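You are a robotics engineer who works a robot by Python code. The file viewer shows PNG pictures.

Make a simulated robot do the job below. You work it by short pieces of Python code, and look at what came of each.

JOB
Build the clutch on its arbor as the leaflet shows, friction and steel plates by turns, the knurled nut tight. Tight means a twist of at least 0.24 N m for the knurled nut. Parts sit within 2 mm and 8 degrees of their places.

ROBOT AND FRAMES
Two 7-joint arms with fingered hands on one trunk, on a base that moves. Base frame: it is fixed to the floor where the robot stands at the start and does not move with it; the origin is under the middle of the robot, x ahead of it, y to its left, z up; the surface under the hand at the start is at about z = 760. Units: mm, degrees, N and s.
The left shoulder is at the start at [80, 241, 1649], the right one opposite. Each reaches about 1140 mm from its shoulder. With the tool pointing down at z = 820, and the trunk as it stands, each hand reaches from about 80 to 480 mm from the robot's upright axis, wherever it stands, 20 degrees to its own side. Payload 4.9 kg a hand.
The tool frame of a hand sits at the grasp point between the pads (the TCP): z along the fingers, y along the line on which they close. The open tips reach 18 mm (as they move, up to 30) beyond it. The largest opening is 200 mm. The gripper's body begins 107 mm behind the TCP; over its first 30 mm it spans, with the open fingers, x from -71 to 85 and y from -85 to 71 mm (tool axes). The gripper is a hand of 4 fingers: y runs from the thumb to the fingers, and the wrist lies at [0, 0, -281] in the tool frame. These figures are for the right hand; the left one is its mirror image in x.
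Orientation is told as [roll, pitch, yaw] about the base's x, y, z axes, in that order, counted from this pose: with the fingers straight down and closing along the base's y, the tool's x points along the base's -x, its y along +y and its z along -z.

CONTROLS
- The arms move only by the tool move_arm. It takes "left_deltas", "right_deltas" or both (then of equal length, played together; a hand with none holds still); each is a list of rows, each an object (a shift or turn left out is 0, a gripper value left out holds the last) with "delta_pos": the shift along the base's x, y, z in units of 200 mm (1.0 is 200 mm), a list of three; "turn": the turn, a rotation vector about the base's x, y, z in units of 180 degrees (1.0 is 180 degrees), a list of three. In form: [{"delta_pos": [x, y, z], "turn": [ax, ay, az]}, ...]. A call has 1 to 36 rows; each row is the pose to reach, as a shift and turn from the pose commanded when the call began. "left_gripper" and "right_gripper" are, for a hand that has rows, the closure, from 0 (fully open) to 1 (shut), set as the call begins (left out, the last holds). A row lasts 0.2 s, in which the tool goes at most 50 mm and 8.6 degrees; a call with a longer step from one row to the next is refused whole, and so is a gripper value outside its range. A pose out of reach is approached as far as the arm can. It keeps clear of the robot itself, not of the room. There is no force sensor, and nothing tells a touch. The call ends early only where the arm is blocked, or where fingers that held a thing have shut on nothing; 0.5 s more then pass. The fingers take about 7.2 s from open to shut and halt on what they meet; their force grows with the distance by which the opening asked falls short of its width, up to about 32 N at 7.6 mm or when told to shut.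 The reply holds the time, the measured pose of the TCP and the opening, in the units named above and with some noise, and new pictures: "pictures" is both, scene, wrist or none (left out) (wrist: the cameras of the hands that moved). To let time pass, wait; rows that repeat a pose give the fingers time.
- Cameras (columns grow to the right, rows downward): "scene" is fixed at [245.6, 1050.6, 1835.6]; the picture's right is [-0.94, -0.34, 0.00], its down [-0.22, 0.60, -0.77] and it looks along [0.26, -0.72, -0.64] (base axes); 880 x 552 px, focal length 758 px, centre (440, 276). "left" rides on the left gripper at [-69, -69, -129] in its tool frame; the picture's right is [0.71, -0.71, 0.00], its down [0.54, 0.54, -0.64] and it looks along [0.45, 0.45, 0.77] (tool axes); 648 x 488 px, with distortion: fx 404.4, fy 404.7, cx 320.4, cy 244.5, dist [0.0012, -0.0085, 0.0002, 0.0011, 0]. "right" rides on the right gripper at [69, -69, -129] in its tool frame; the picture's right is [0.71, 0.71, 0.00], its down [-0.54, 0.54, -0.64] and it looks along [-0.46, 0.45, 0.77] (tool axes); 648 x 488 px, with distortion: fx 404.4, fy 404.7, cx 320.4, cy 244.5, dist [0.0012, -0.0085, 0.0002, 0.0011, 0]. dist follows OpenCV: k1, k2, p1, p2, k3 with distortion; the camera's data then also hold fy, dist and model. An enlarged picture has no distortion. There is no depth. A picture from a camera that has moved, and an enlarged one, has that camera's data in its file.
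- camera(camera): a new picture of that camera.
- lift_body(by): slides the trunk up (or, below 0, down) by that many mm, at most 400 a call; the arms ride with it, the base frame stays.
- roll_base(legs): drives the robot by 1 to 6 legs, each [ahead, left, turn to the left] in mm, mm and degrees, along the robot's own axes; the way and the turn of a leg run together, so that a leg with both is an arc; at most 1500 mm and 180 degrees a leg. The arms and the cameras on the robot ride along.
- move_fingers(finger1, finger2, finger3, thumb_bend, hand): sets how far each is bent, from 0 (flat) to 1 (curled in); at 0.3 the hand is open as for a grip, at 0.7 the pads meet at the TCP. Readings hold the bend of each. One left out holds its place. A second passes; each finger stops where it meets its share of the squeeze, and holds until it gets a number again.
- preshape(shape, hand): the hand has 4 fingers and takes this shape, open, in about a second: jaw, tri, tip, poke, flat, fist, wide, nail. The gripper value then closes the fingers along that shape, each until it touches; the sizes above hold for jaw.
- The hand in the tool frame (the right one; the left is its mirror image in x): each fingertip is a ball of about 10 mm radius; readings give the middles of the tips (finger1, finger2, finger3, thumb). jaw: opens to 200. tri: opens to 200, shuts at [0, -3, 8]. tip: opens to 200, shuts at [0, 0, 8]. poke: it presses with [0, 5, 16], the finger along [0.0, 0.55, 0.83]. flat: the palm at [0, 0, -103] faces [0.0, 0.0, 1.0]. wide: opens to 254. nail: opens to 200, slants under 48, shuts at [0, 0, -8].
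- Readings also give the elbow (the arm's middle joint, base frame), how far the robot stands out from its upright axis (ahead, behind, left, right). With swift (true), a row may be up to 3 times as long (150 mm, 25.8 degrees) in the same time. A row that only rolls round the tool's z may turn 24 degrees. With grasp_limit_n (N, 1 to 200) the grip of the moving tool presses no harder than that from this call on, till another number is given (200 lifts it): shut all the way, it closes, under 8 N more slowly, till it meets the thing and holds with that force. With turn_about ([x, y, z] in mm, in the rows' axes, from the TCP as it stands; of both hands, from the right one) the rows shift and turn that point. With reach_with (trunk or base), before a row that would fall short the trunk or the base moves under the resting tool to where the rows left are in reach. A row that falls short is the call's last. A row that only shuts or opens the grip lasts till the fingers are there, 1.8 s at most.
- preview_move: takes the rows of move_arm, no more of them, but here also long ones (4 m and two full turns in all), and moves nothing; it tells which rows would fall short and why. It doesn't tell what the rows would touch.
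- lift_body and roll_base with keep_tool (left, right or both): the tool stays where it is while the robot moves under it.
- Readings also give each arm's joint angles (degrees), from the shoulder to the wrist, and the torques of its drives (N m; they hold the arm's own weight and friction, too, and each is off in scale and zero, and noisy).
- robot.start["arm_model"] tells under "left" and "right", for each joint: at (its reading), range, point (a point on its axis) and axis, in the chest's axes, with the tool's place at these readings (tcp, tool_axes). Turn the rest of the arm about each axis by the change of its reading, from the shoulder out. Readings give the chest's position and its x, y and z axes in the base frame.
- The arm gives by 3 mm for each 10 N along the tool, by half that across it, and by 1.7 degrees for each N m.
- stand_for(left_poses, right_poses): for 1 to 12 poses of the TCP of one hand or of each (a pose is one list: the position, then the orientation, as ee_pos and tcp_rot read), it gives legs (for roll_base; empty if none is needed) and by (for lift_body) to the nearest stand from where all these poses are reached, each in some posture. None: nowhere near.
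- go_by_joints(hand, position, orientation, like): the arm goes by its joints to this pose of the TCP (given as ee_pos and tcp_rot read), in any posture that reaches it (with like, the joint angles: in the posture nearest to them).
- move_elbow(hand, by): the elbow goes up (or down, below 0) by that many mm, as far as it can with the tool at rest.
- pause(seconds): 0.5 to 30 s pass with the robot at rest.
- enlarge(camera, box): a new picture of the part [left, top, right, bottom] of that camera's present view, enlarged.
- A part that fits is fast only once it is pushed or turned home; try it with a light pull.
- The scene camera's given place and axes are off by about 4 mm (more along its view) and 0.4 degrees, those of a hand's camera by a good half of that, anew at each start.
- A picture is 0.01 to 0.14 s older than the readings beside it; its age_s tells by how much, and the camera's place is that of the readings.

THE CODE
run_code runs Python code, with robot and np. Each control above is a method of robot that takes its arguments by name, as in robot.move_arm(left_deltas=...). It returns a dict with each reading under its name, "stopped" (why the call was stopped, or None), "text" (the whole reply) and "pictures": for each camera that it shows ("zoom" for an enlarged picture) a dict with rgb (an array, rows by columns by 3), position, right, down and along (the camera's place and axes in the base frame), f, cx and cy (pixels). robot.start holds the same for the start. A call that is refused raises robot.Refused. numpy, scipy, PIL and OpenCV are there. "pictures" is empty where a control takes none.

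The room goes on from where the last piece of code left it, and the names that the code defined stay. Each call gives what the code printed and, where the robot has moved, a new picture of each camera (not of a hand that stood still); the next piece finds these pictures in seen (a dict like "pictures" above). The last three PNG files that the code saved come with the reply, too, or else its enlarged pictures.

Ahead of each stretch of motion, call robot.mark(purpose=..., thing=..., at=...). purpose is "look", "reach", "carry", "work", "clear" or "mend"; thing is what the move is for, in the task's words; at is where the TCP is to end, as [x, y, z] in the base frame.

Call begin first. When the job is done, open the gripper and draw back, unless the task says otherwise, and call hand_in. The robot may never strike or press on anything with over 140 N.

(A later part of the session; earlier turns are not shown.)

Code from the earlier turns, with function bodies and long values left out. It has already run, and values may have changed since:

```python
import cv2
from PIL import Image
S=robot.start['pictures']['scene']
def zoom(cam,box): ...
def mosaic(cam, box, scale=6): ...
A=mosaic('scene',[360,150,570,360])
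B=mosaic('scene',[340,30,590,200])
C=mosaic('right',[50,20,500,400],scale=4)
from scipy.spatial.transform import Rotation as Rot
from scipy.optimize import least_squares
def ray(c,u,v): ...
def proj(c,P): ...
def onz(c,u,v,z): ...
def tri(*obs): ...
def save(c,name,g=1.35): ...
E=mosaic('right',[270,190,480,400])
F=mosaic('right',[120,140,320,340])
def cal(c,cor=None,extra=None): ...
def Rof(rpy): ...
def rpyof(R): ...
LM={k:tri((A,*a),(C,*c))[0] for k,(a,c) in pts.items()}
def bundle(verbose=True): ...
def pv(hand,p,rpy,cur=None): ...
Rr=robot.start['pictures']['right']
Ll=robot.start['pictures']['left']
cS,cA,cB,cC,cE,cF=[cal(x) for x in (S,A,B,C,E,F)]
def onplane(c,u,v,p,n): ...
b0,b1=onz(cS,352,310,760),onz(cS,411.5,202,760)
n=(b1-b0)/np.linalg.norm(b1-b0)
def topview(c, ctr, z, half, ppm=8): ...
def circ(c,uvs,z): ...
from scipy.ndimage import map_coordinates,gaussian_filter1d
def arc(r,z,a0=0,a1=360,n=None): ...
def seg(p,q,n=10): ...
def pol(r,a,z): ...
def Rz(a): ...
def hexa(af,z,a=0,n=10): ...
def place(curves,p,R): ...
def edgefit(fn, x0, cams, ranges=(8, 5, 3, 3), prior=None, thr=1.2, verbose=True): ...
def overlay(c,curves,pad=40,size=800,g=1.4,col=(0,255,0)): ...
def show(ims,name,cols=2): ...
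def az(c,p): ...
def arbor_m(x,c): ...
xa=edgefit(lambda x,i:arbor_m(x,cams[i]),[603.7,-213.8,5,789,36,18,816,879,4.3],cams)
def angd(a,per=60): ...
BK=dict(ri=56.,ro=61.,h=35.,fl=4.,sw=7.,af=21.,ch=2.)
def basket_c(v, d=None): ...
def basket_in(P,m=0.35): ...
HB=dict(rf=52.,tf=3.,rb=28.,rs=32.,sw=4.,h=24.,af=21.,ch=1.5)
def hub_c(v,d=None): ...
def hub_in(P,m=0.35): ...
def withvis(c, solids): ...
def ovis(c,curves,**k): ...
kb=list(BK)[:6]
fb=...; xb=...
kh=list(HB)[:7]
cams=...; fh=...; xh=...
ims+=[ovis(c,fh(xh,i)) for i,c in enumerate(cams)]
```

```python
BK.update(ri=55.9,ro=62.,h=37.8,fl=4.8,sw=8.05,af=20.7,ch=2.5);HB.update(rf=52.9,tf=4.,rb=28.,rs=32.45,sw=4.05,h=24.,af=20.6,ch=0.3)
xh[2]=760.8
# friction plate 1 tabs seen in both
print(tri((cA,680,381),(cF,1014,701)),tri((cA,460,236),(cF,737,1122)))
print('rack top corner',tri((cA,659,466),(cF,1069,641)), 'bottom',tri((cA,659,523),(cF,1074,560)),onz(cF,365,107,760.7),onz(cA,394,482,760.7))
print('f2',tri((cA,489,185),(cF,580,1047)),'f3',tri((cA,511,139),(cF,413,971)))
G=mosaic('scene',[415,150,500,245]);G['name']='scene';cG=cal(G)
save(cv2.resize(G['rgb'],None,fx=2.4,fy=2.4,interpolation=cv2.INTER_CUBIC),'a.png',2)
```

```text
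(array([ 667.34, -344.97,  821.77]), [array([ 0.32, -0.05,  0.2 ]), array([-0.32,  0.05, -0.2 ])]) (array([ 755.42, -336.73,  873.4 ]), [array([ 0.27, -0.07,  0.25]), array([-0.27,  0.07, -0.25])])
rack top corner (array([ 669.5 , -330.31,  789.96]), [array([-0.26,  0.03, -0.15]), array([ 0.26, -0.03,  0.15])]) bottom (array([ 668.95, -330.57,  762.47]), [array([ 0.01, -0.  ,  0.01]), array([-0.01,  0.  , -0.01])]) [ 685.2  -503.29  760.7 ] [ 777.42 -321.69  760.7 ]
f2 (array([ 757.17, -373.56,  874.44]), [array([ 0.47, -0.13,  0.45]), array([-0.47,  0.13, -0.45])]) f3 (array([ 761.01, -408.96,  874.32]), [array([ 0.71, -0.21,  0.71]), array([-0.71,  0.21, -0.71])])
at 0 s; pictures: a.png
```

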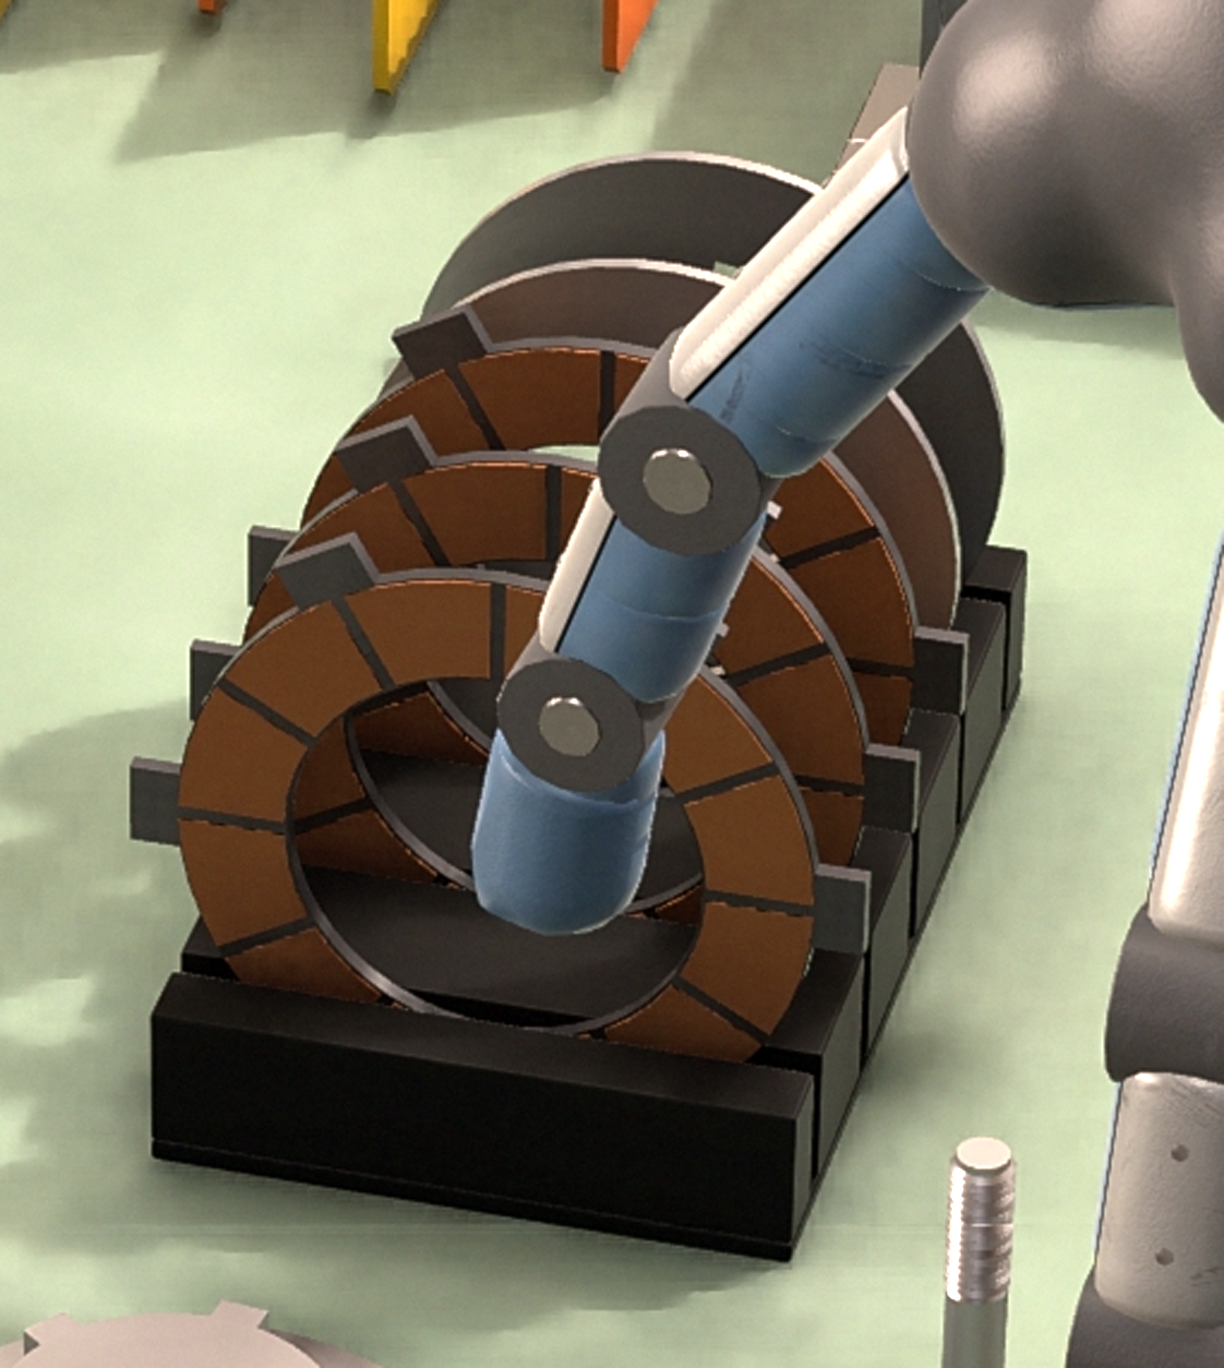

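```python
FP=dict(ro=53.,ri=35.,rt=61.,tw=7.,t=3.6)
def fric_c(d=None):
    # local: z normal (mid-plane 0), tabs at 0 + 60k
    d=d or FP;ro,ri,rt,tw,t=[d[k] for k in('ro','ri','rt','tw','t')];cs=[]
    for z in(-t/2,t/2):
        cs.append(arc(ri,z,0,360,120))
        for i in range(6):
            a=60*i;cs.append(arc(ro,z,a+10,a+50,24))
            cs+=[seg([rt,-tw,z],[rt,tw,z],10)@Rz(a).T]+[seg([ro,s*tw,z],[rt,s*tw,z],7)@Rz(a).T for s in(-1,1)]
    return cs
def fric_in(P,m=0.25):
    d=FP;r=np.hypot(P[...,0],P[...,1]);a=np.radians(angd(np.degrees(np.arctan2(P[...,1],P[...,0]))))
    return (np.abs(P[...,2])<d['t']/2-m)&(r>d['ri']+m)&((r<d['ro']-m)|((r*np.cos(a)<d['rt']-m)&(np.abs(r*np.sin(a))<d['tw']-m)))
SP=dict(ro=53.,ri=29.,rn=33.5,nw=5.,t=3.)
def steel_c(d=None):
    d=d or SP;ro,ri,rn,nw,t=[d[k] for k in('ro','ri','rn','nw','t')];cs=[]
    for z in(-t/2,t/2):
        cs.append(arc(ro,z,0,360,160))
        for i in range(6):
            a=60*i;cs.append(arc(ri,z,a+12,a+48,14))
            cs+=[seg([rn,-nw,z],[rn,nw,z],9)@Rz(a).T]+[seg([ri,s*nw,z],[rn,s*nw,z],7)@Rz(a).T for s in(-1,1)]
    return cs
def steel_in(P,m=0.25):
    d=SP;r=np.hypot(P[...,0],P[...,1]);a=np.radians(angd(np.degrees(np.arctan2(P[...,1],P[...,0]))))
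    return (np.abs(P[...,2])<d['t']/2-m)&(r>d['ri']+m)&(r<d['ro']-m)&~((r*np.cos(a)<d['rn']+m)&(np.abs(r*np.sin(a))<d['nw']+m))
def Rx(a): return Rot.from_euler('x',a,degrees=True).as_matrix()
def Ry(a): return Rot.from_euler('y',a,degrees=True).as_matrix()
def rackR(x): return Rz(x[3])@Rx(90+x[4])@Rz(x[5])
def bluemask(c,dil=7):
    im=cv2.GaussianBlur(c['rgb'],(0,0),1.5).astype(float)
    return cv2.dilate(((im[...,2]>im[...,0]*1.25+3)&(im[...,1]>im[...,0]*1.1)).astype(np.uint8),np.ones((dil,dil)))>0
rack_in=lambda P:P[...,2]<791
PL=[np.array([727.6+3.05*i,-340.3-35.9*i,821,4.9,0,0]) for i in range(5)]
cA['mask']=bluemask(cA);ims=[]
for it in range(2):
  ims=[]
  for k in range(5):
    sol=[(rack_in,(0,0,0),0)]+[((fric_in if j<3 else steel_in),PL[j][:3],rackR(PL[j])) for j in range(5)]
    cams=[withvis(c,sol) for c in(cA,cF)]
    Dd,fc=(FP,fric_c) if k<3 else (SP,steel_c);ks=list(Dd)
    f=lambda x,i:place(fc(dict(zip(ks,x[6:]))),x[:3],rackR(x))
    if it==0 and k>2: PL[k][2]=818
    x=edgefit(f,np.r_[PL[k],[Dd[q] for q in ks]],cams,ranges=(12,8,5,3) if it==0 else (5,3),prior=[9]*6+[.3]*5);PL[k]=x[:6]
    if k in(0,3,4): ims+=[ovis(c,f(x,i),g=2) for i,c in enumerate(cams)]
show(ims,'a.png')
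```

```text
fit [ 724.42 -340.66  822.22    5.05   -0.11    0.06   53.64   34.86   61.64    7.11    3.22] n [374, 395] med 0.35
fit [ 727.53 -376.33  822.3     4.99   -0.12    0.02   53.61   34.72   61.59    7.05    3.29] n [290, 402] med 0.41
fit [ 730.58 -411.97  822.36    5.03   -0.11    0.04   53.56   34.78   61.54    7.08    3.25] n [237, 283] med 0.36
fit [ 733.02 -447.94  818.79    5.      0.07   -0.73   52.69   29.16   33.28    5.19    2.66] n [111, 207] med 0.29
fit [ 736.9  -483.28  817.34    5.93    0.75   -8.53   52.69   28.73   33.25    4.9     4.24] n [131, 225] med 0.6
fit [ 724.43 -340.65  822.22    5.05   -0.09    0.07   53.62   34.87   61.64    7.1     3.25] n [407, 402] med 0.37
fit [ 727.54 -376.33  822.3     4.99   -0.11    0.02   53.62   34.73   61.6     7.06    3.29] n [313, 409] med 0.42
fit [ 730.61 -412.04  822.34    4.99   -0.19    0.04   53.61   34.74   61.53    7.06    3.32] n [259, 401] med 0.46
fit [ 732.74 -448.02  818.7     5.01   -0.03   -2.57   52.56   28.87   33.21    4.58    2.65] n [80, 312] med 0.26
fit [ 736.82 -483.4   817.27    5.     -0.11   -8.87   52.69   28.52   33.11    4.97    2.66] n [141, 302] med 0.24
at 0 s; pictures: none, as the robot has not moved
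```

View /workdir/runs/start0/a.png

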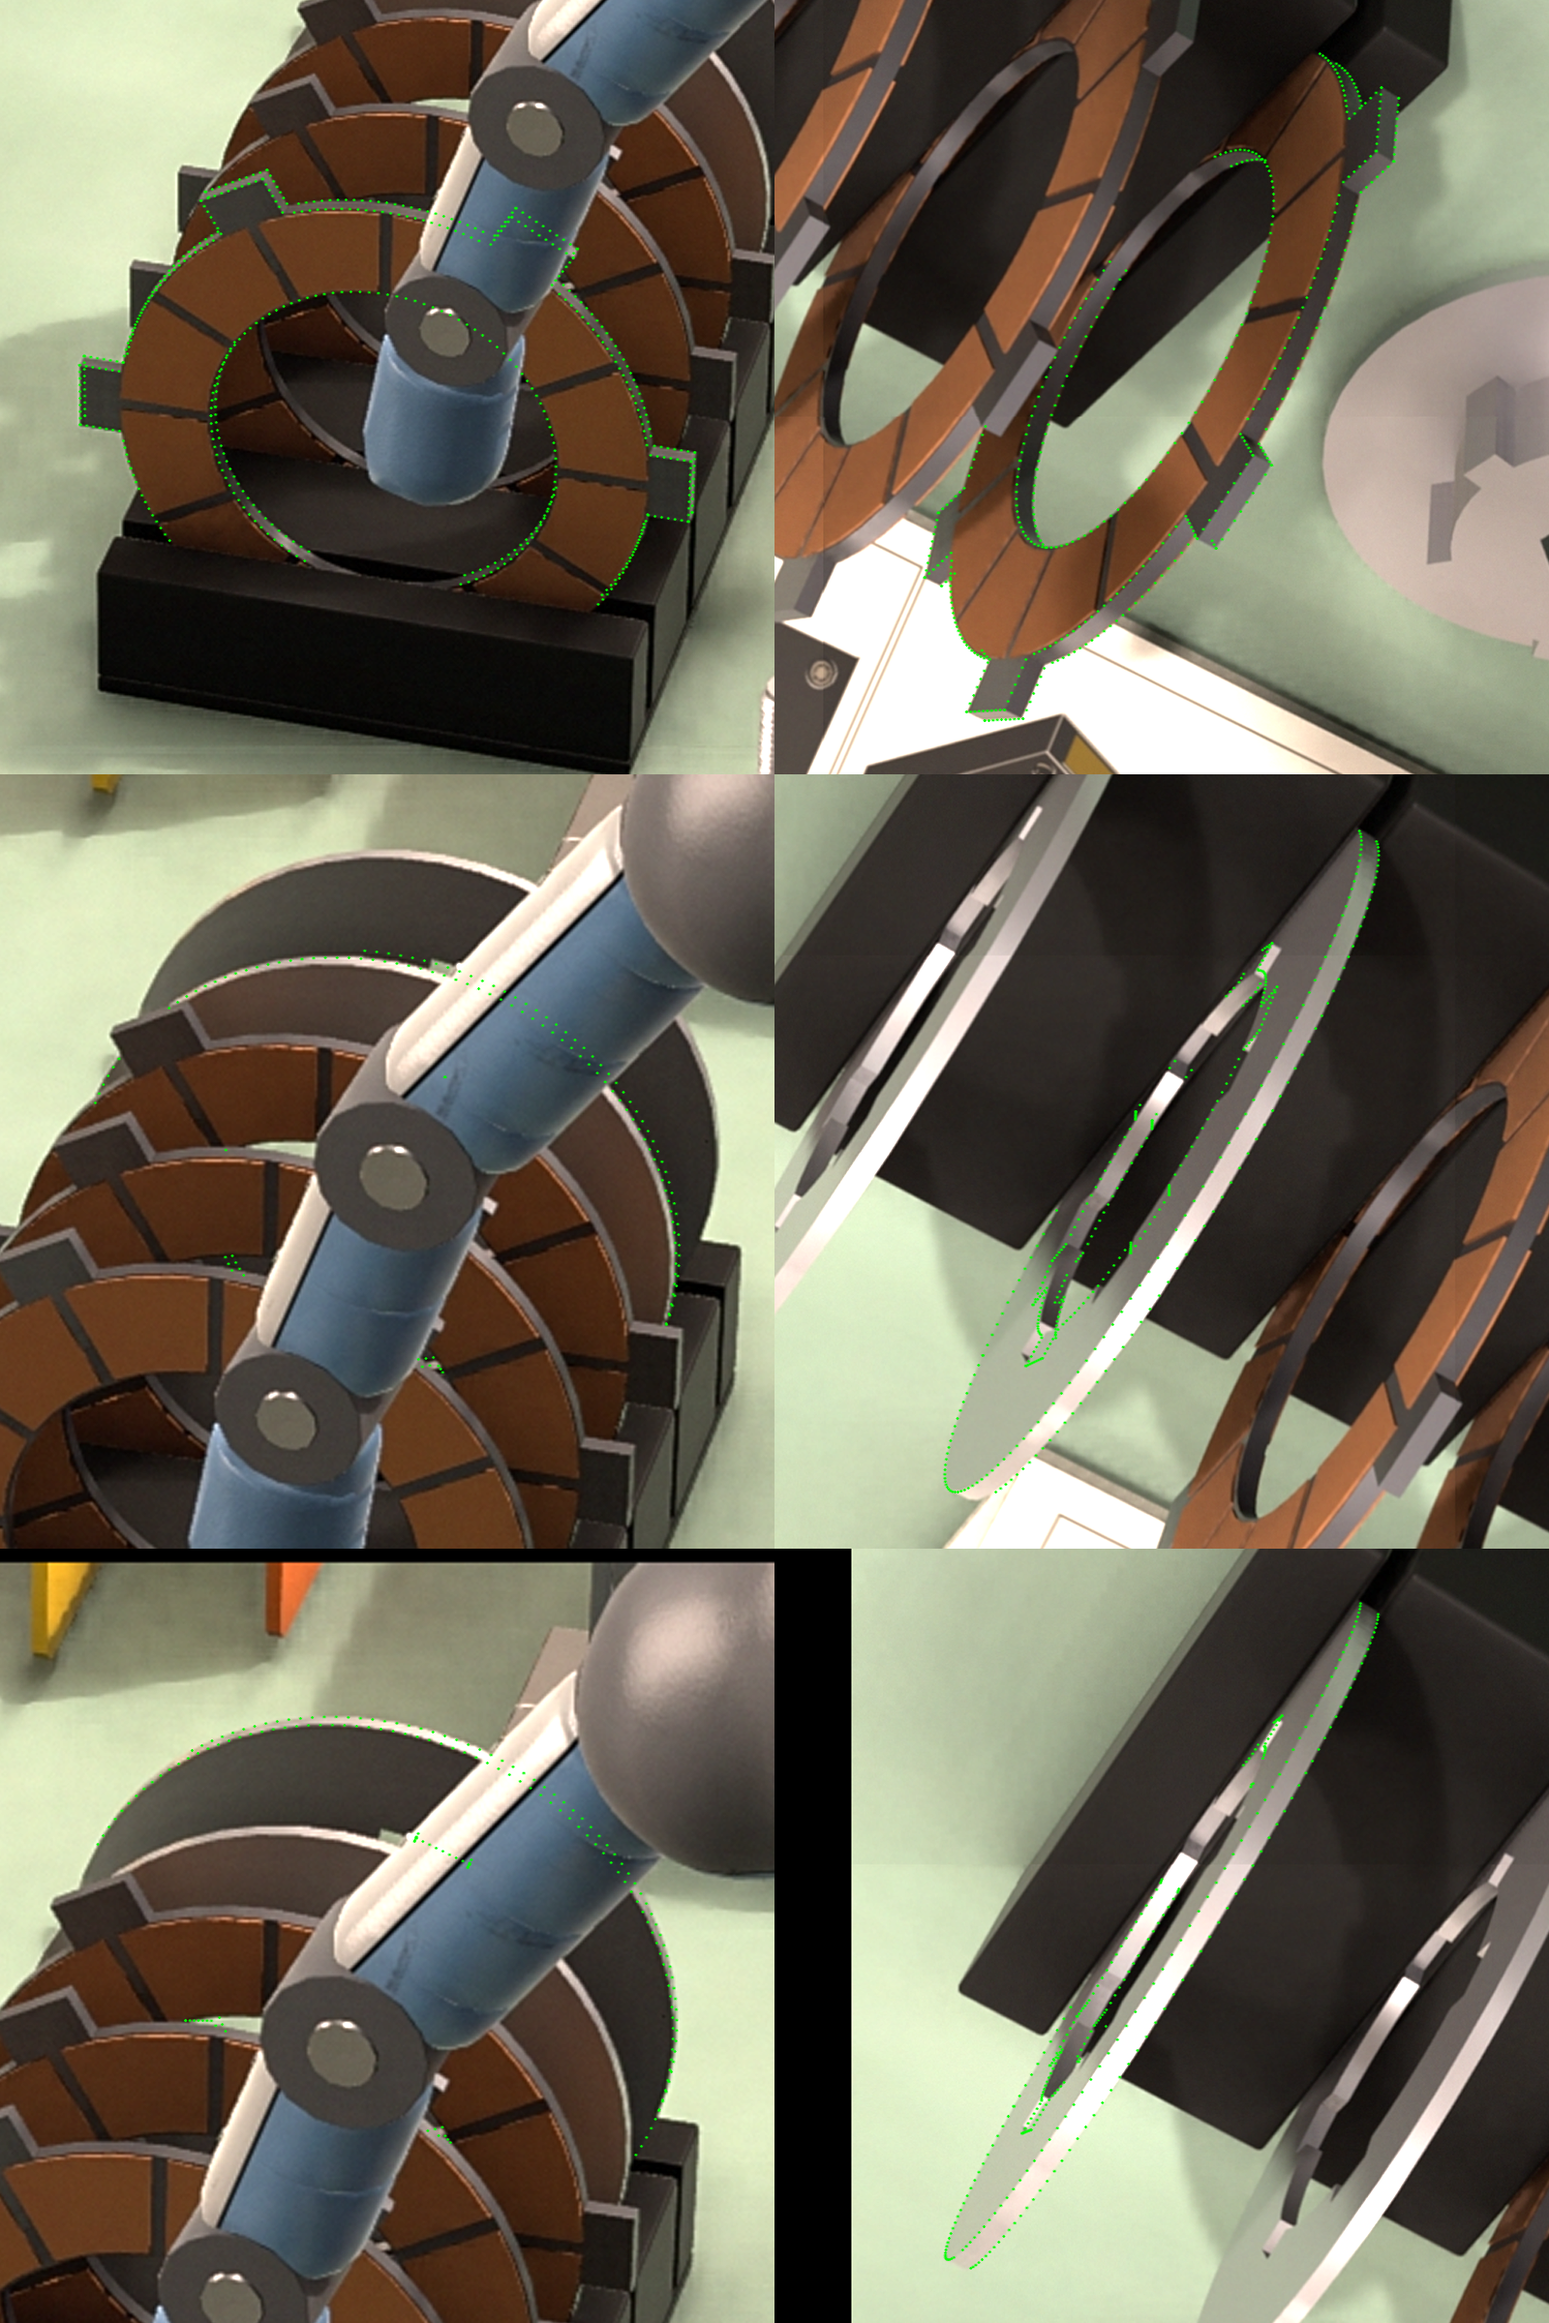

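```python
FP.update(ro=53.8,ri=34.9,rt=61.8,tw=7.1,t=3.4);SP.update(ro=52.9,ri=28.8,rn=33.3,nw=4.9,t=2.6)
def ring_c(ro,ri,h,v,ch=0.): return [arc(ro-ch,0,0,360,80),arc(ri,0,0,360,50),arc(ro,-h,v-70,v+70,30)]
ims=[];SM={}
for k,ro,ri,h in(('thr',22,12.5,3),('spr',12,7,20),('wash',18,5.5,4),('nut',16,5.5,14)):
    cams=[cal(A),cC]
    f=lambda x,i:place(ring_c(*x[3:],az(cams[i],LM[k])),x[:3],0)
    SM[k]=edgefit(f,[*LM[k],ro,ri,h],cams,ranges=(6,4,3))
    ims+=[overlay(c,f(SM[k],i),size=450,g=2.2) for i,c in enumerate(cams)]
show(ims,'a.png',4)
AM=robot.start['arm_model']
def fk(h,q):
    m=AM[h];R=np.eye(3);t=np.zeros(3);P=[]
    for p,a,d in zip(m['point'],m['axis'],np.array(q)-m['at']):
        p=np.array(p);P.append(R@p+t);r=Rot.from_rotvec(np.radians(d)*np.array(a)/np.linalg.norm(a)).as_matrix()
        t=t+R@(p-r@p);R=R@r
    return R@m['tcp']+t,R@np.array(m['tool_axes']).T,np.array(P)
def ik(h,p,R,stand,q0=None,w=0.02):
    X,Y,Z,H=stand;Rc=Rz(H);pl=Rc.T@(np.array(p)-[X,Y,Z]);Rl=Rc.T@R
    rg=np.array(AM[h]['range']);q0=np.clip(AM[h]['at'] if q0 is None else q0,rg[:,0]+1,rg[:,1]-1)
    def res(q):
        a,b,_=fk(h,q);return np.r_[a-pl,Rot.from_matrix(b@Rl.T).as_rotvec()*300,(q-q0)*w*.3,2*((q-rg.mean(1))/(np.ptp(rg,axis=1)/2))**5]
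    s=least_squares(res,q0,bounds=(rg[:,0],rg[:,1]));P=fk(h,s.x)[2]
    return s.x,round(float(np.linalg.norm(s.fun[:6])),1),Rc@P[3]+[X,Y,Z]
print('feet',onz(cal(A),1185,625,0),onz(cal(A),1120,622,0),onz(cal(Rr),517,196,0),onz(cal(Rr),565,262,0), onz(cal(Rr),520,232,0))
for stand in [(200,-300,1450,5),(220,-330,1420,5),(160,-300,1450,5)]:
  print(stand)
  for h,p,R in [('left',(699,-2,785),Rof([0,0,0])),('left',(604,-213,800),Rof([0,0,0])),('left',(604,-213,930),Rof([0,0,0])),('right',(604,-213,930),Rof([0,0,0])),('right',(560,-337,790),Rof([0,0,0])),('right',(730,-400,970),Rof([0,0,0])),('right',(1029,-633,785),Rof([0,0,0])),('right',(1029,-633,850),Rof([0,0,0])),
     ('right',(604,-263,950),Rof([90,0,0])),('right',(580,-256,950),Rof([90,0,-30])),('right',(560,-240,950),Rof([90,0,-55]))]:
    print(h,p,rpyof(R),*ik(h,p,R,stand))
```

```text
fit [ 559.32 -337.25  779.56   21.94   12.03    0.07] n [154, 154] med 0.25
fit [ 560.31 -386.09  788.86   12.19    7.05   18.88] n [154, 154] med 0.26
fit [ 568.02 -435.37  777.09   17.9     5.28    2.34] n [111, 147] med 0.73
fit [ 577.25 -522.92  782.66   15.87    5.38   12.57] n [142, 154] med 0.44
feet [  611.86 -1326.12     0.  ] [  652.64 -1314.28     0.  ] [476.08 485.2    0.  ] [492.31 909.16   0.  ] [545.6  641.14   0.  ]
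(200, -300, 1450, 5)
left (699, -2, 785) [0. 0. 0.] [ -13.7    -0.65   14.93  104.97    0.09 -104.49   83.79] 0.0 [ 291.34  -46.46 1002.55]
left (604, -213, 800) [0. 0. 0.] [ -16.9    -8.42  -11.44  114.8    -1.73 -106.72  112.72] 0.0 [ 228.75  -54.55 1001.68]
left (604, -213, 930) [0. 0. 0.] [  74.37  -49.99  -71.69  127.79  -48.11 -101.88   60.62] 0.0 [ 231.9  -387.16 1152.91]
right (604, -213, 930) [0. 0. 0.] [ -72.98   -0.31   31.86  121.64    0.38 -115.    -43.68] 42.4 [ 325.47 -504.29 1003.32]
right (560, -337, 790) [0. 0. 0.] [ 54.01 -39.83 -51.09 120.12 -29.88 -92.31 -96.68] 0.0 [ 146.51 -309.39 1089.85]
right (730, -400, 970) [0. 0. 0.] [  49.7    71.07 -106.82  121.14   65.33  -86.16   -9.91] 0.0 [ 622.29 -798.03 1295.6 ]
right (1029, -633, 785) [0. 0. 0.] [   9.23   42.79    9.59   41.2    -6.52  -83.79 -100.58] 0.0 [ 629.11 -563.12 1151.19]
right (1029, -633, 850) [0. 0. 0.] [  -7.44   47.29   47.72   53.15  -32.95  -89.53 -113.88] 0.0 [ 642.68 -486.66 1168.73]
right (604, -263, 950) [90.  0.  0.] [-20.09 -20.01  18.22 105.35  96.7  -82.51 -93.6 ] 0.0 [ 197.5  -592.75 1016.78]
right (580, -256, 950) [ 90.   0. -30.] [  19.54  -40.35   -9.05  116.83   89.66  -66.9  -104.09] 0.0 [  48.45 -460.52 1082.58]
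right (560, -240, 950) [ 90.   0. -55.] [  15.83  -53.16  -18.38  117.4   110.68  -35.9  -132.48] 0.0 [ -29.19 -455.95 1150.05]
(220, -330, 1420, 5)
left (699, -2, 785) [0. 0. 0.] [ -12.98   -1.93   18.12  110.5     0.54 -108.81   80.04] 0.0 [301.01 -72.34 971.87]
left (604, -213, 800) [0. 0. 0.] [ 65.56 -41.48 -58.78 121.84 -34.84 -96.07  66.34] 0.0 [ 215.21 -357.53 1070.98]
left (604, -213, 930) [0. 0. 0.] [-107.    -29.89   66.06  136.47   31.57 -115.    145.84] 29.4 [ 355.36  114.24 1024.02]
right (604, -213, 930) [0. 0. 0.] [  16.68   69.08 -106.9   120.69   63.62  -86.94   22.83] 0.0 [ 729.37 -606.3  1251.09]
right (560, -337, 790) [0. 0. 0.] [ 51.7  -42.79 -54.01 123.33 -33.39 -94.16 -94.05] 0.0 [ 145.23 -330.54 1075.17]
right (730, -400, 970) [0. 0. 0.] [  98.04  -54.22  -85.52  124.34  -57.39 -106.27 -124.09] 0.0 [ 377.08 -203.32 1156.31]
right (1029, -633, 785) [0. 0. 0.] [  -8.1    41.25   40.13   55.51  -25.15  -89.58 -109.  ] 0.0 [ 633.23 -515.4  1106.13]
right (1029, -633, 850) [0. 0. 0.] [ -20.57   53.24   70.46   64.08  -49.08  -88.99 -122.41] 0.0 [ 664.16 -438.51 1164.98]
right (604, -263, 950) [90.  0.  0.] [-13.99 -22.03   9.97 111.7   93.79 -80.26 -89.89] 0.0 [ 196.62 -610.84  990.51]
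right (580, -256, 950) [ 90.   0. -30.] [  11.76  -43.37  -10.68  121.96   89.33  -58.18 -102.59] 0.0 [  42.2  -521.41 1066.8 ]
right (560, -240, 950) [ 90.   0. -55.] [  11.39  -55.45  -22.74  120.86  113.84  -29.1  -137.57] 0.0 [ -26.02 -507.12 1134.51]
(160, -300, 1450, 5)
left (699, -2, 785) [0. 0. 0.] [ -12.68    4.53   14.47   99.25   -1.25 -103.78   82.96] 0.0 [ 291.17  -51.52 1007.65]
left (604, -213, 800) [0. 0. 0.] [ -25.49   -3.55   -1.94  110.16   -0.12 -106.78  112.4 ] 0.0 [ 227.48  -57.82 1001.22]
left (604, -213, 930) [0. 0. 0.] [-107.    -14.5    72.05  126.06   16.12 -115.    128.84] 36.9 [ 274.4    37.6  1014.01]
right (604, -213, 930) [0. 0. 0.] [  23.94   64.77 -106.4   115.6    60.46  -87.27   11.03] 0.0 [ 647.41 -623.54 1250.8 ]
right (560, -337, 790) [0. 0. 0.] [ 63.32 -38.9  -56.99 116.47 -31.78 -92.49 -99.62] 0.0 [ 148.25 -289.34 1087.87]
right (730, -400, 970) [0. 0. 0.] [  48.04   70.76 -104.14  115.3    66.75  -86.11  -14.55] 0.0 [ 590.03 -787.93 1295.05]
right (1029, -633, 785) [0. 0. 0.] [ 12.35  58.     1.16  11.4   -1.02 -69.04 -97.62] 4.3 [ 654.31 -583.68 1250.01]
right (1029, -633, 850) [0. 0. 0.] [   8.15   50.42   13.41   36.44  -10.3   -86.31 -101.1 ] 0.0 [ 625.91 -561.52 1197.85]
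right (604, -263, 950) [90.  0.  0.] [-22.14 -14.89  21.8  101.31  95.8  -84.24 -92.41] 0.0 [ 194.98 -580.98 1008.47]
right (580, -256, 950) [ 90.   0. -30.] [  22.75  -35.62  -11.54  114.75   87.46  -67.49 -100.93] 0.0 [  42.91 -454.49 1062.77]
right (560, -240, 950) [ 90.   0. -55.] [  17.98  -48.78  -19.59  116.71  105.17  -34.85 -125.82] 0.0 [ -42.78 -448.35 1125.64]
at 0 s; pictures: a.png
```

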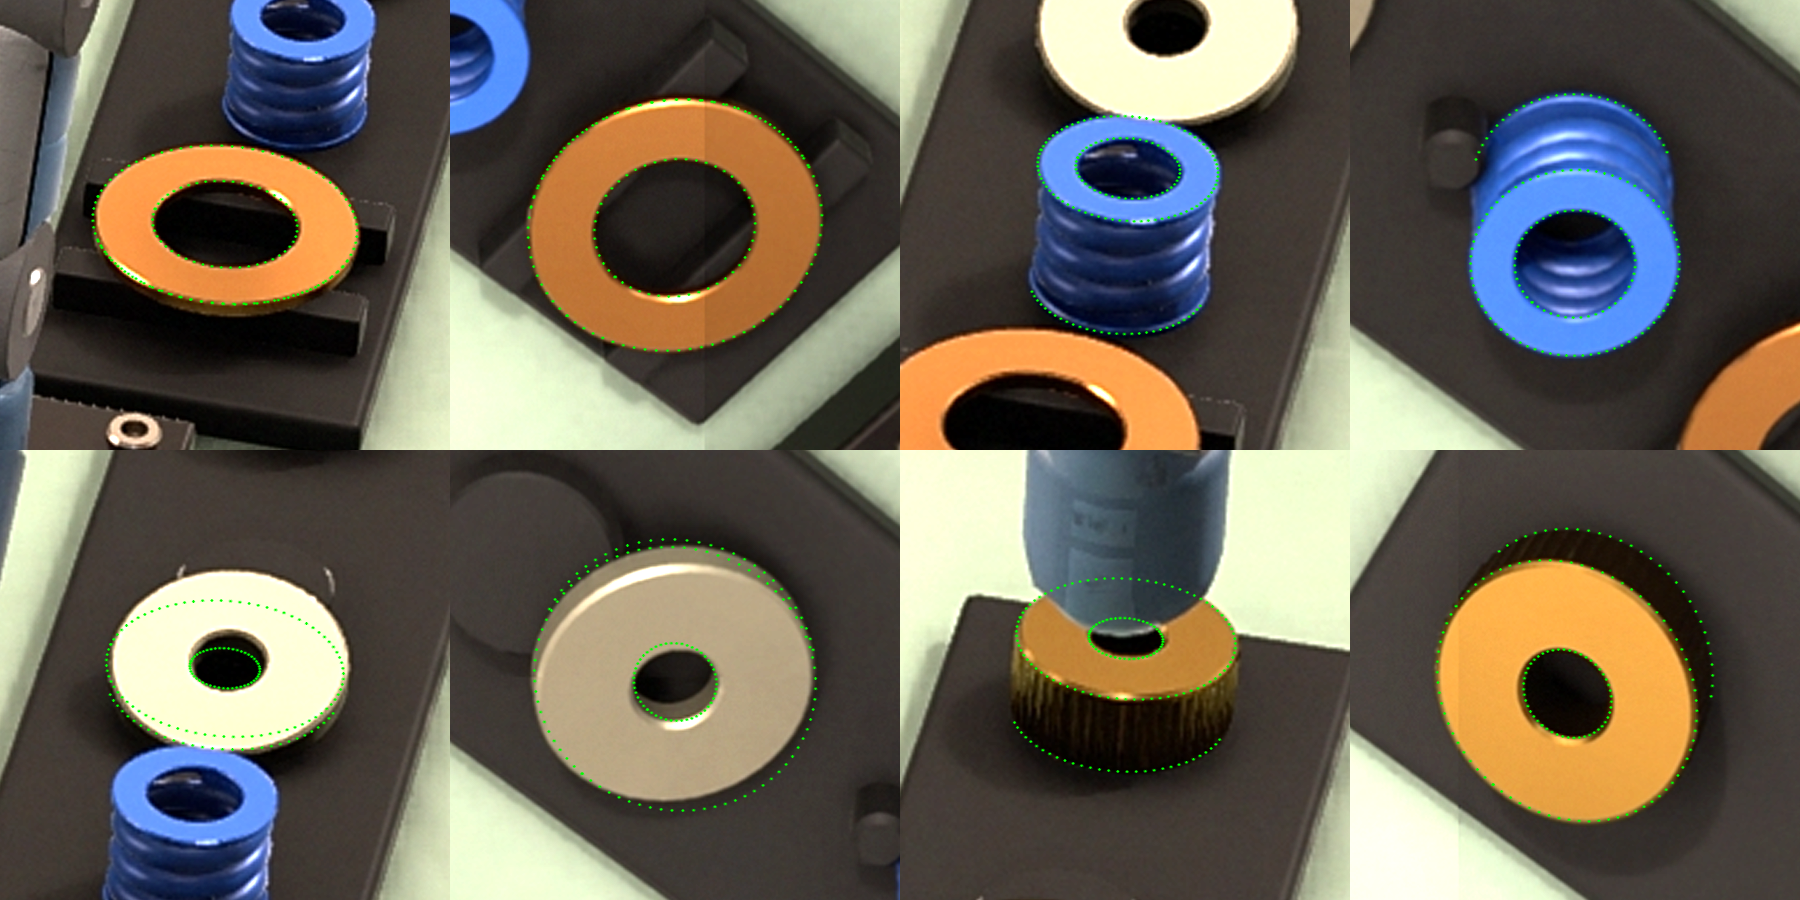

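```python
for uv in [(662,468),(720,415),(770,345),(805,280),(830,190),(565,545),(600,472)]:
    o,d=ray(cS,*uv);t=-(o[:2]@d[:2])/(d[:2]@d[:2]);print(uv,o+t*d)
cams=[cal(A),cC]
f=lambda x,i:place(ring_c(*x[5:],az(cams[i],LM['wash'])),x[:3],Rx(x[3])@Ry(x[4]))
SM['wash']=edgefit(f,[*LM['wash'],-15,0,18,5.5,4],cams,ranges=(6,4,3))
ims=[overlay(c,f(SM['wash'],i),size=600,g=2.2) for i,c in enumerate(cams)]
ims+=[np.clip(topview(c,SM['thr'],776.4,50,6)*2.5,0,255).astype(np.uint8) for c in cams]
show(ims,'a.png')
print('tray corners',tri((cams[0],992,628),(cC,1378,645)),tri((cams[0],1097,277),(cC,658,62)))
T=mosaic('right',[130,295,230,400]);T2=mosaic('scene',[555,200,595,248])
show([cv2.resize(np.clip(T['rgb']*1.5,0,255).astype(np.uint8),(700,735)),cv2.resize(np.clip(T2['rgb']*1.8,0,255).astype(np.uint8),(612,735),interpolation=cv2.INTER_CUBIC)],'b.png')
```

```text
(662, 468) [135.44 -13.94 525.37]
(720, 415) [ 65.49 -11.08 726.03]
(770, 345) [ 30.14  -6.13 927.8 ]
(805, 280) [  18.07   -3.89 1076.75]
(830, 190) [  31.93   -6.44 1239.04]
(565, 545) [295.68  14.56 183.19]
(600, 472) [254.85   2.46 475.54]
fit [ 567.73 -435.38  778.56  -15.97   -0.38   17.81    5.41    3.85] n [151, 154] med 0.29
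tray corners (array([ 527.36, -306.28,  766.61]), [array([ 0.24, -0.  ,  0.07]), array([-0.24,  0.  , -0.07])]) (array([ 548.02, -551.69,  768.94]), [array([-0.12,  0.  , -0.04]), array([ 0.12, -0.  ,  0.04])])
at 0 s; pictures: a.png, b.png
```

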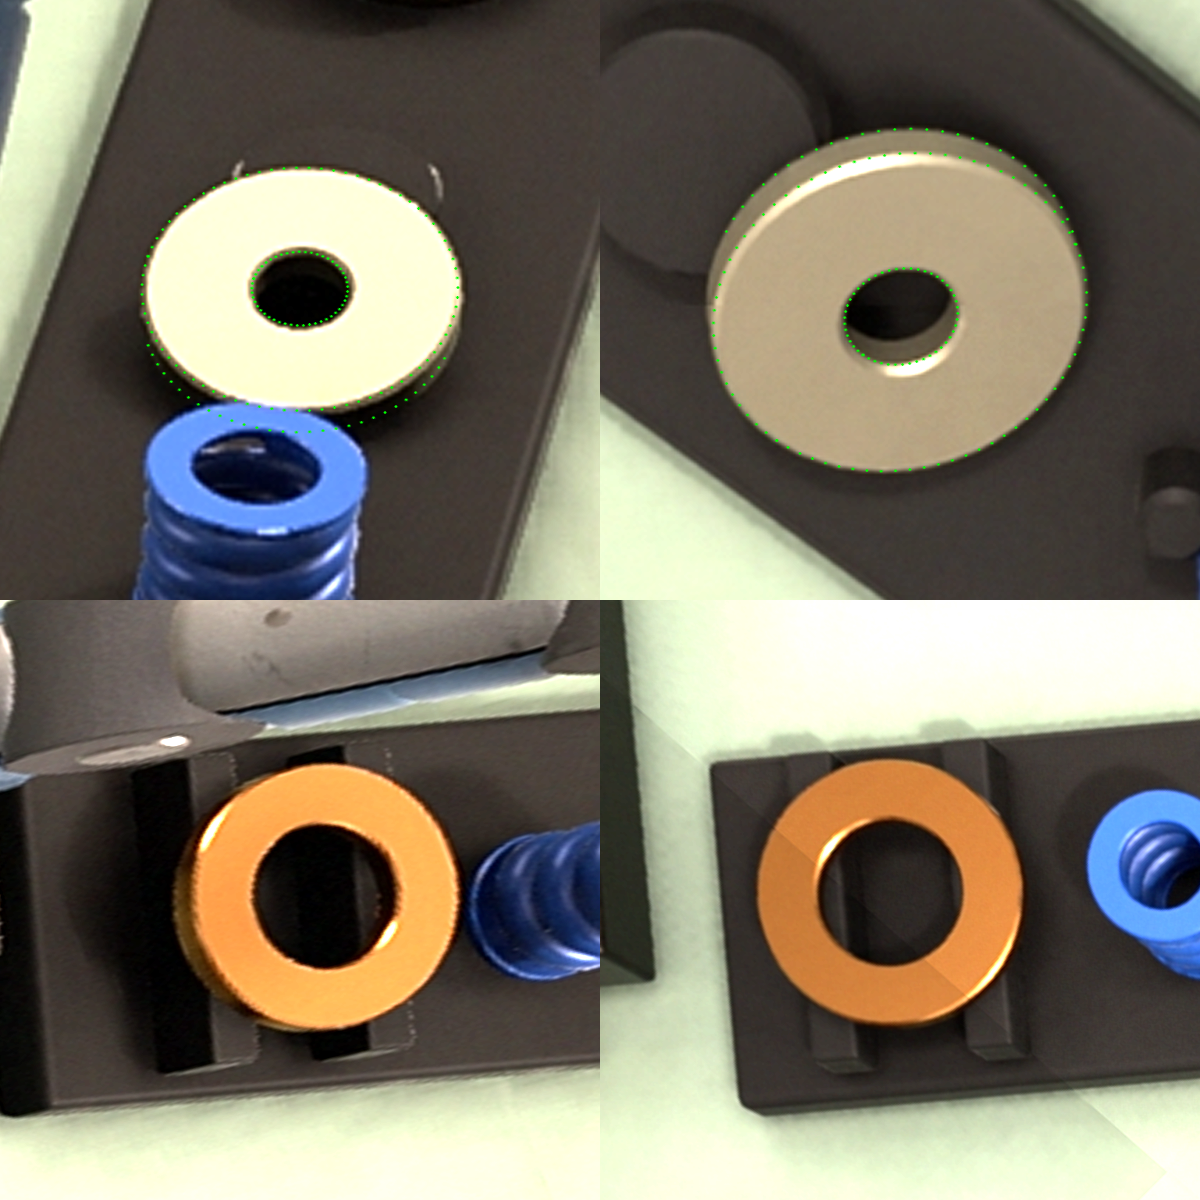

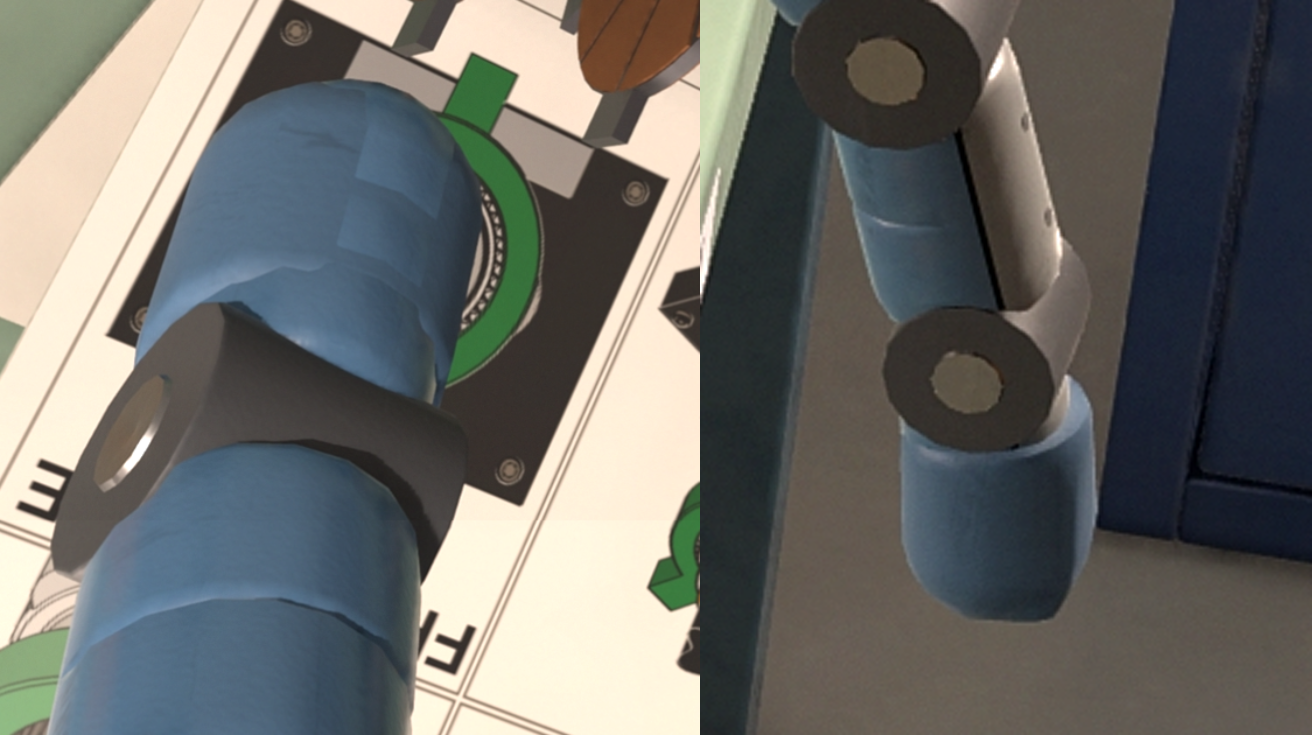

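```python
robot.mark(purpose='reach',thing='clutch basket',at=[725,-285,1063])
st=robot.roll_base(legs=[[215,-315,5]])
print(st['text'])
```

```text
time_s: 2.6
left_ee_pos: [729.5, -279.5, 1063.7]
left_tcp_rot: [0.1, -0.1, 5.3]
left_finger_gap: 200.0
left_shape: jaw
left_bend: [0.3, 0.3, 0.3, 0.3]
left_fingertips: [[-110.6, -0.3, 8.3], [0.2, 110.7, 7.7], [110.1, 0.0, 8.1], [-0.6, -110.3, 8.0]]
left_joint angles: [-30.3, 7.2, -2.3, 107.5, 0.3, -114.7, 122.7]
left_joint torques: [-1.22, 23.16, -1.97, 11.49, 0.27, 0.35, 0.2]
left_elbow: [378.4, -99.5, 1212.8]
right_ee_pos: [751.4, -735.6, 1057.6]
right_tcp_rot: [0.1, 0.1, 5.0]
right_finger_gap: 199.9
right_shape: jaw
right_bend: [0.3, 0.3, 0.3, 0.3]
right_fingertips: [[109.3, -0.4, 8.4], [0.2, 108.8, 7.2], [-108.5, 0.4, 8.2], [-0.4, -109.7, 7.8]]
right_joint angles: [19.2, 3.5, 12.3, 111.1, -0.8, -114.5, -121.8]
right_joint torques: [1.18, 18.77, -0.44, 11.88, -0.2, 0.05, -0.01]
right_elbow: [395.7, -561.3, 1203.3]
trunk travel left (down, up): [-667.0, 173.0]
robot x, y, heading: [233.5, -303.4, 5.2]
stands out: [616.0, 300.0, 348.0, 599.0]
chest position: [237.6, -302.7, 1649.0]
chest axes: [[0.996, 0.0892, -0.0016], [-0.0892, 0.996, -0.0002], [0.0016, 0.0003, 1.0]]
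at 3 s; pictures: scene, right, left
```

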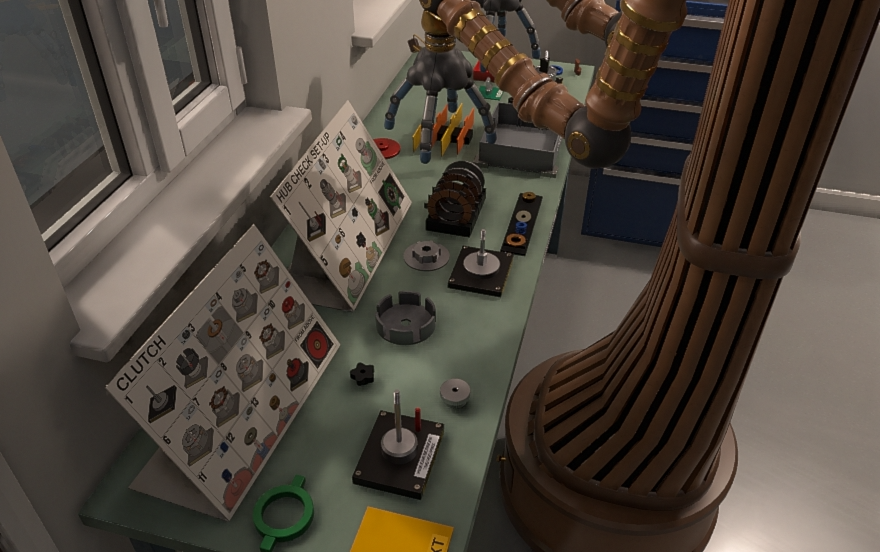

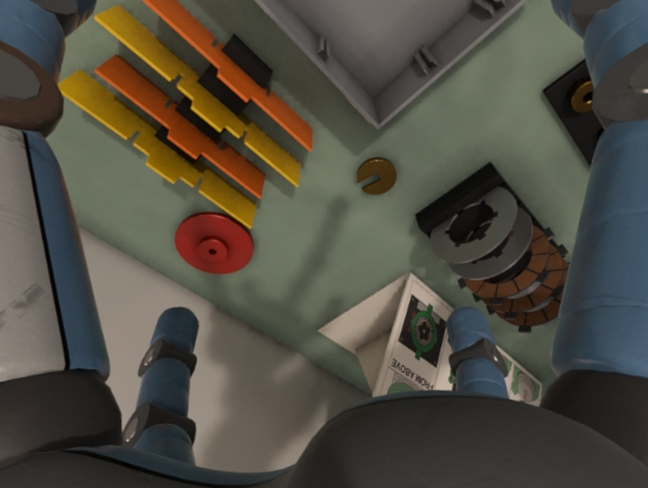

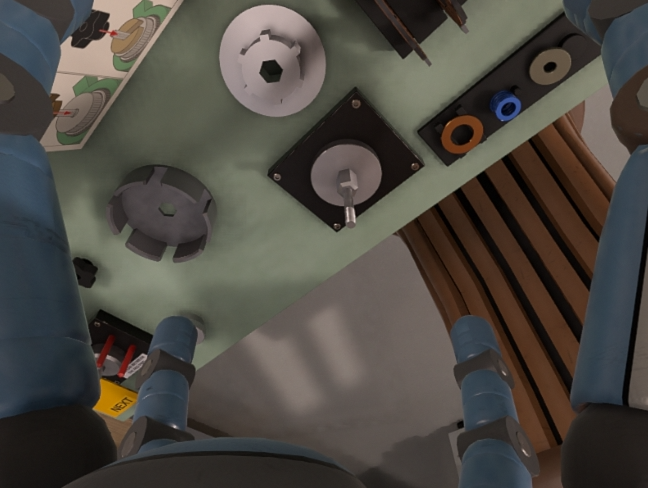

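```python
def shot(cam,box,scale=6):
    d=mosaic(cam,box,scale);d['name']=cam;return d
L1=shot('left',[95,0,590,275],4);R1=shot('right',[150,140,590,370],4);A1=shot('scene',[360,130,560,355])
for c,h in((L1,'left'),(R1,'right'),(Ll,'left'),(Rr,'right')):
    s_=st if c is L1 or c is R1 else robot.start
    Rt=Rof(s_[h+'_tcp_rot']);print(h,(c['position']-s_[h+'_ee_pos'])@Rt,100*c['along']@Rt,100*c['right']@Rt)
for k in LM: print(k,proj(cal(L1),LM[k]))
save(L1,'a.png');save(R1,'b.png',1.6);save(A1,'c.png')
```

```text
left [ -69.73  -70.09 -129.5 ] [45.62 45.57 76.44] [ 70.81 -70.6   -0.17]
right [  69.35  -69.31 -129.2 ] [-45.6   45.37  76.57] [70.75 70.66  0.27]
left [ -70.45  -70.27 -129.37] [45.31 45.38 76.74] [ 70.85 -70.57  -0.1 ]
right [  69.43  -67.2  -129.58] [-45.62  45.52  76.46] [70.67 70.75  0.04]
arbtop [[1024.13  892.38]]
s1 [[1046.35  415.64]]
s2 [[1279.98  664.18]]
s3 [[971.07 900.65]]
s4 [[733.44 703.36]]
hub [[708.95 289.  ]]
bask [[301.71 831.5 ]]
thr [[1465.57  538.42]]
spr [[1646.62  436.45]]
wash [[1815.17  270.48]]
nut [[2206.39  -27.25]]
at 3 s; pictures: a.png, b.png, c.png
```

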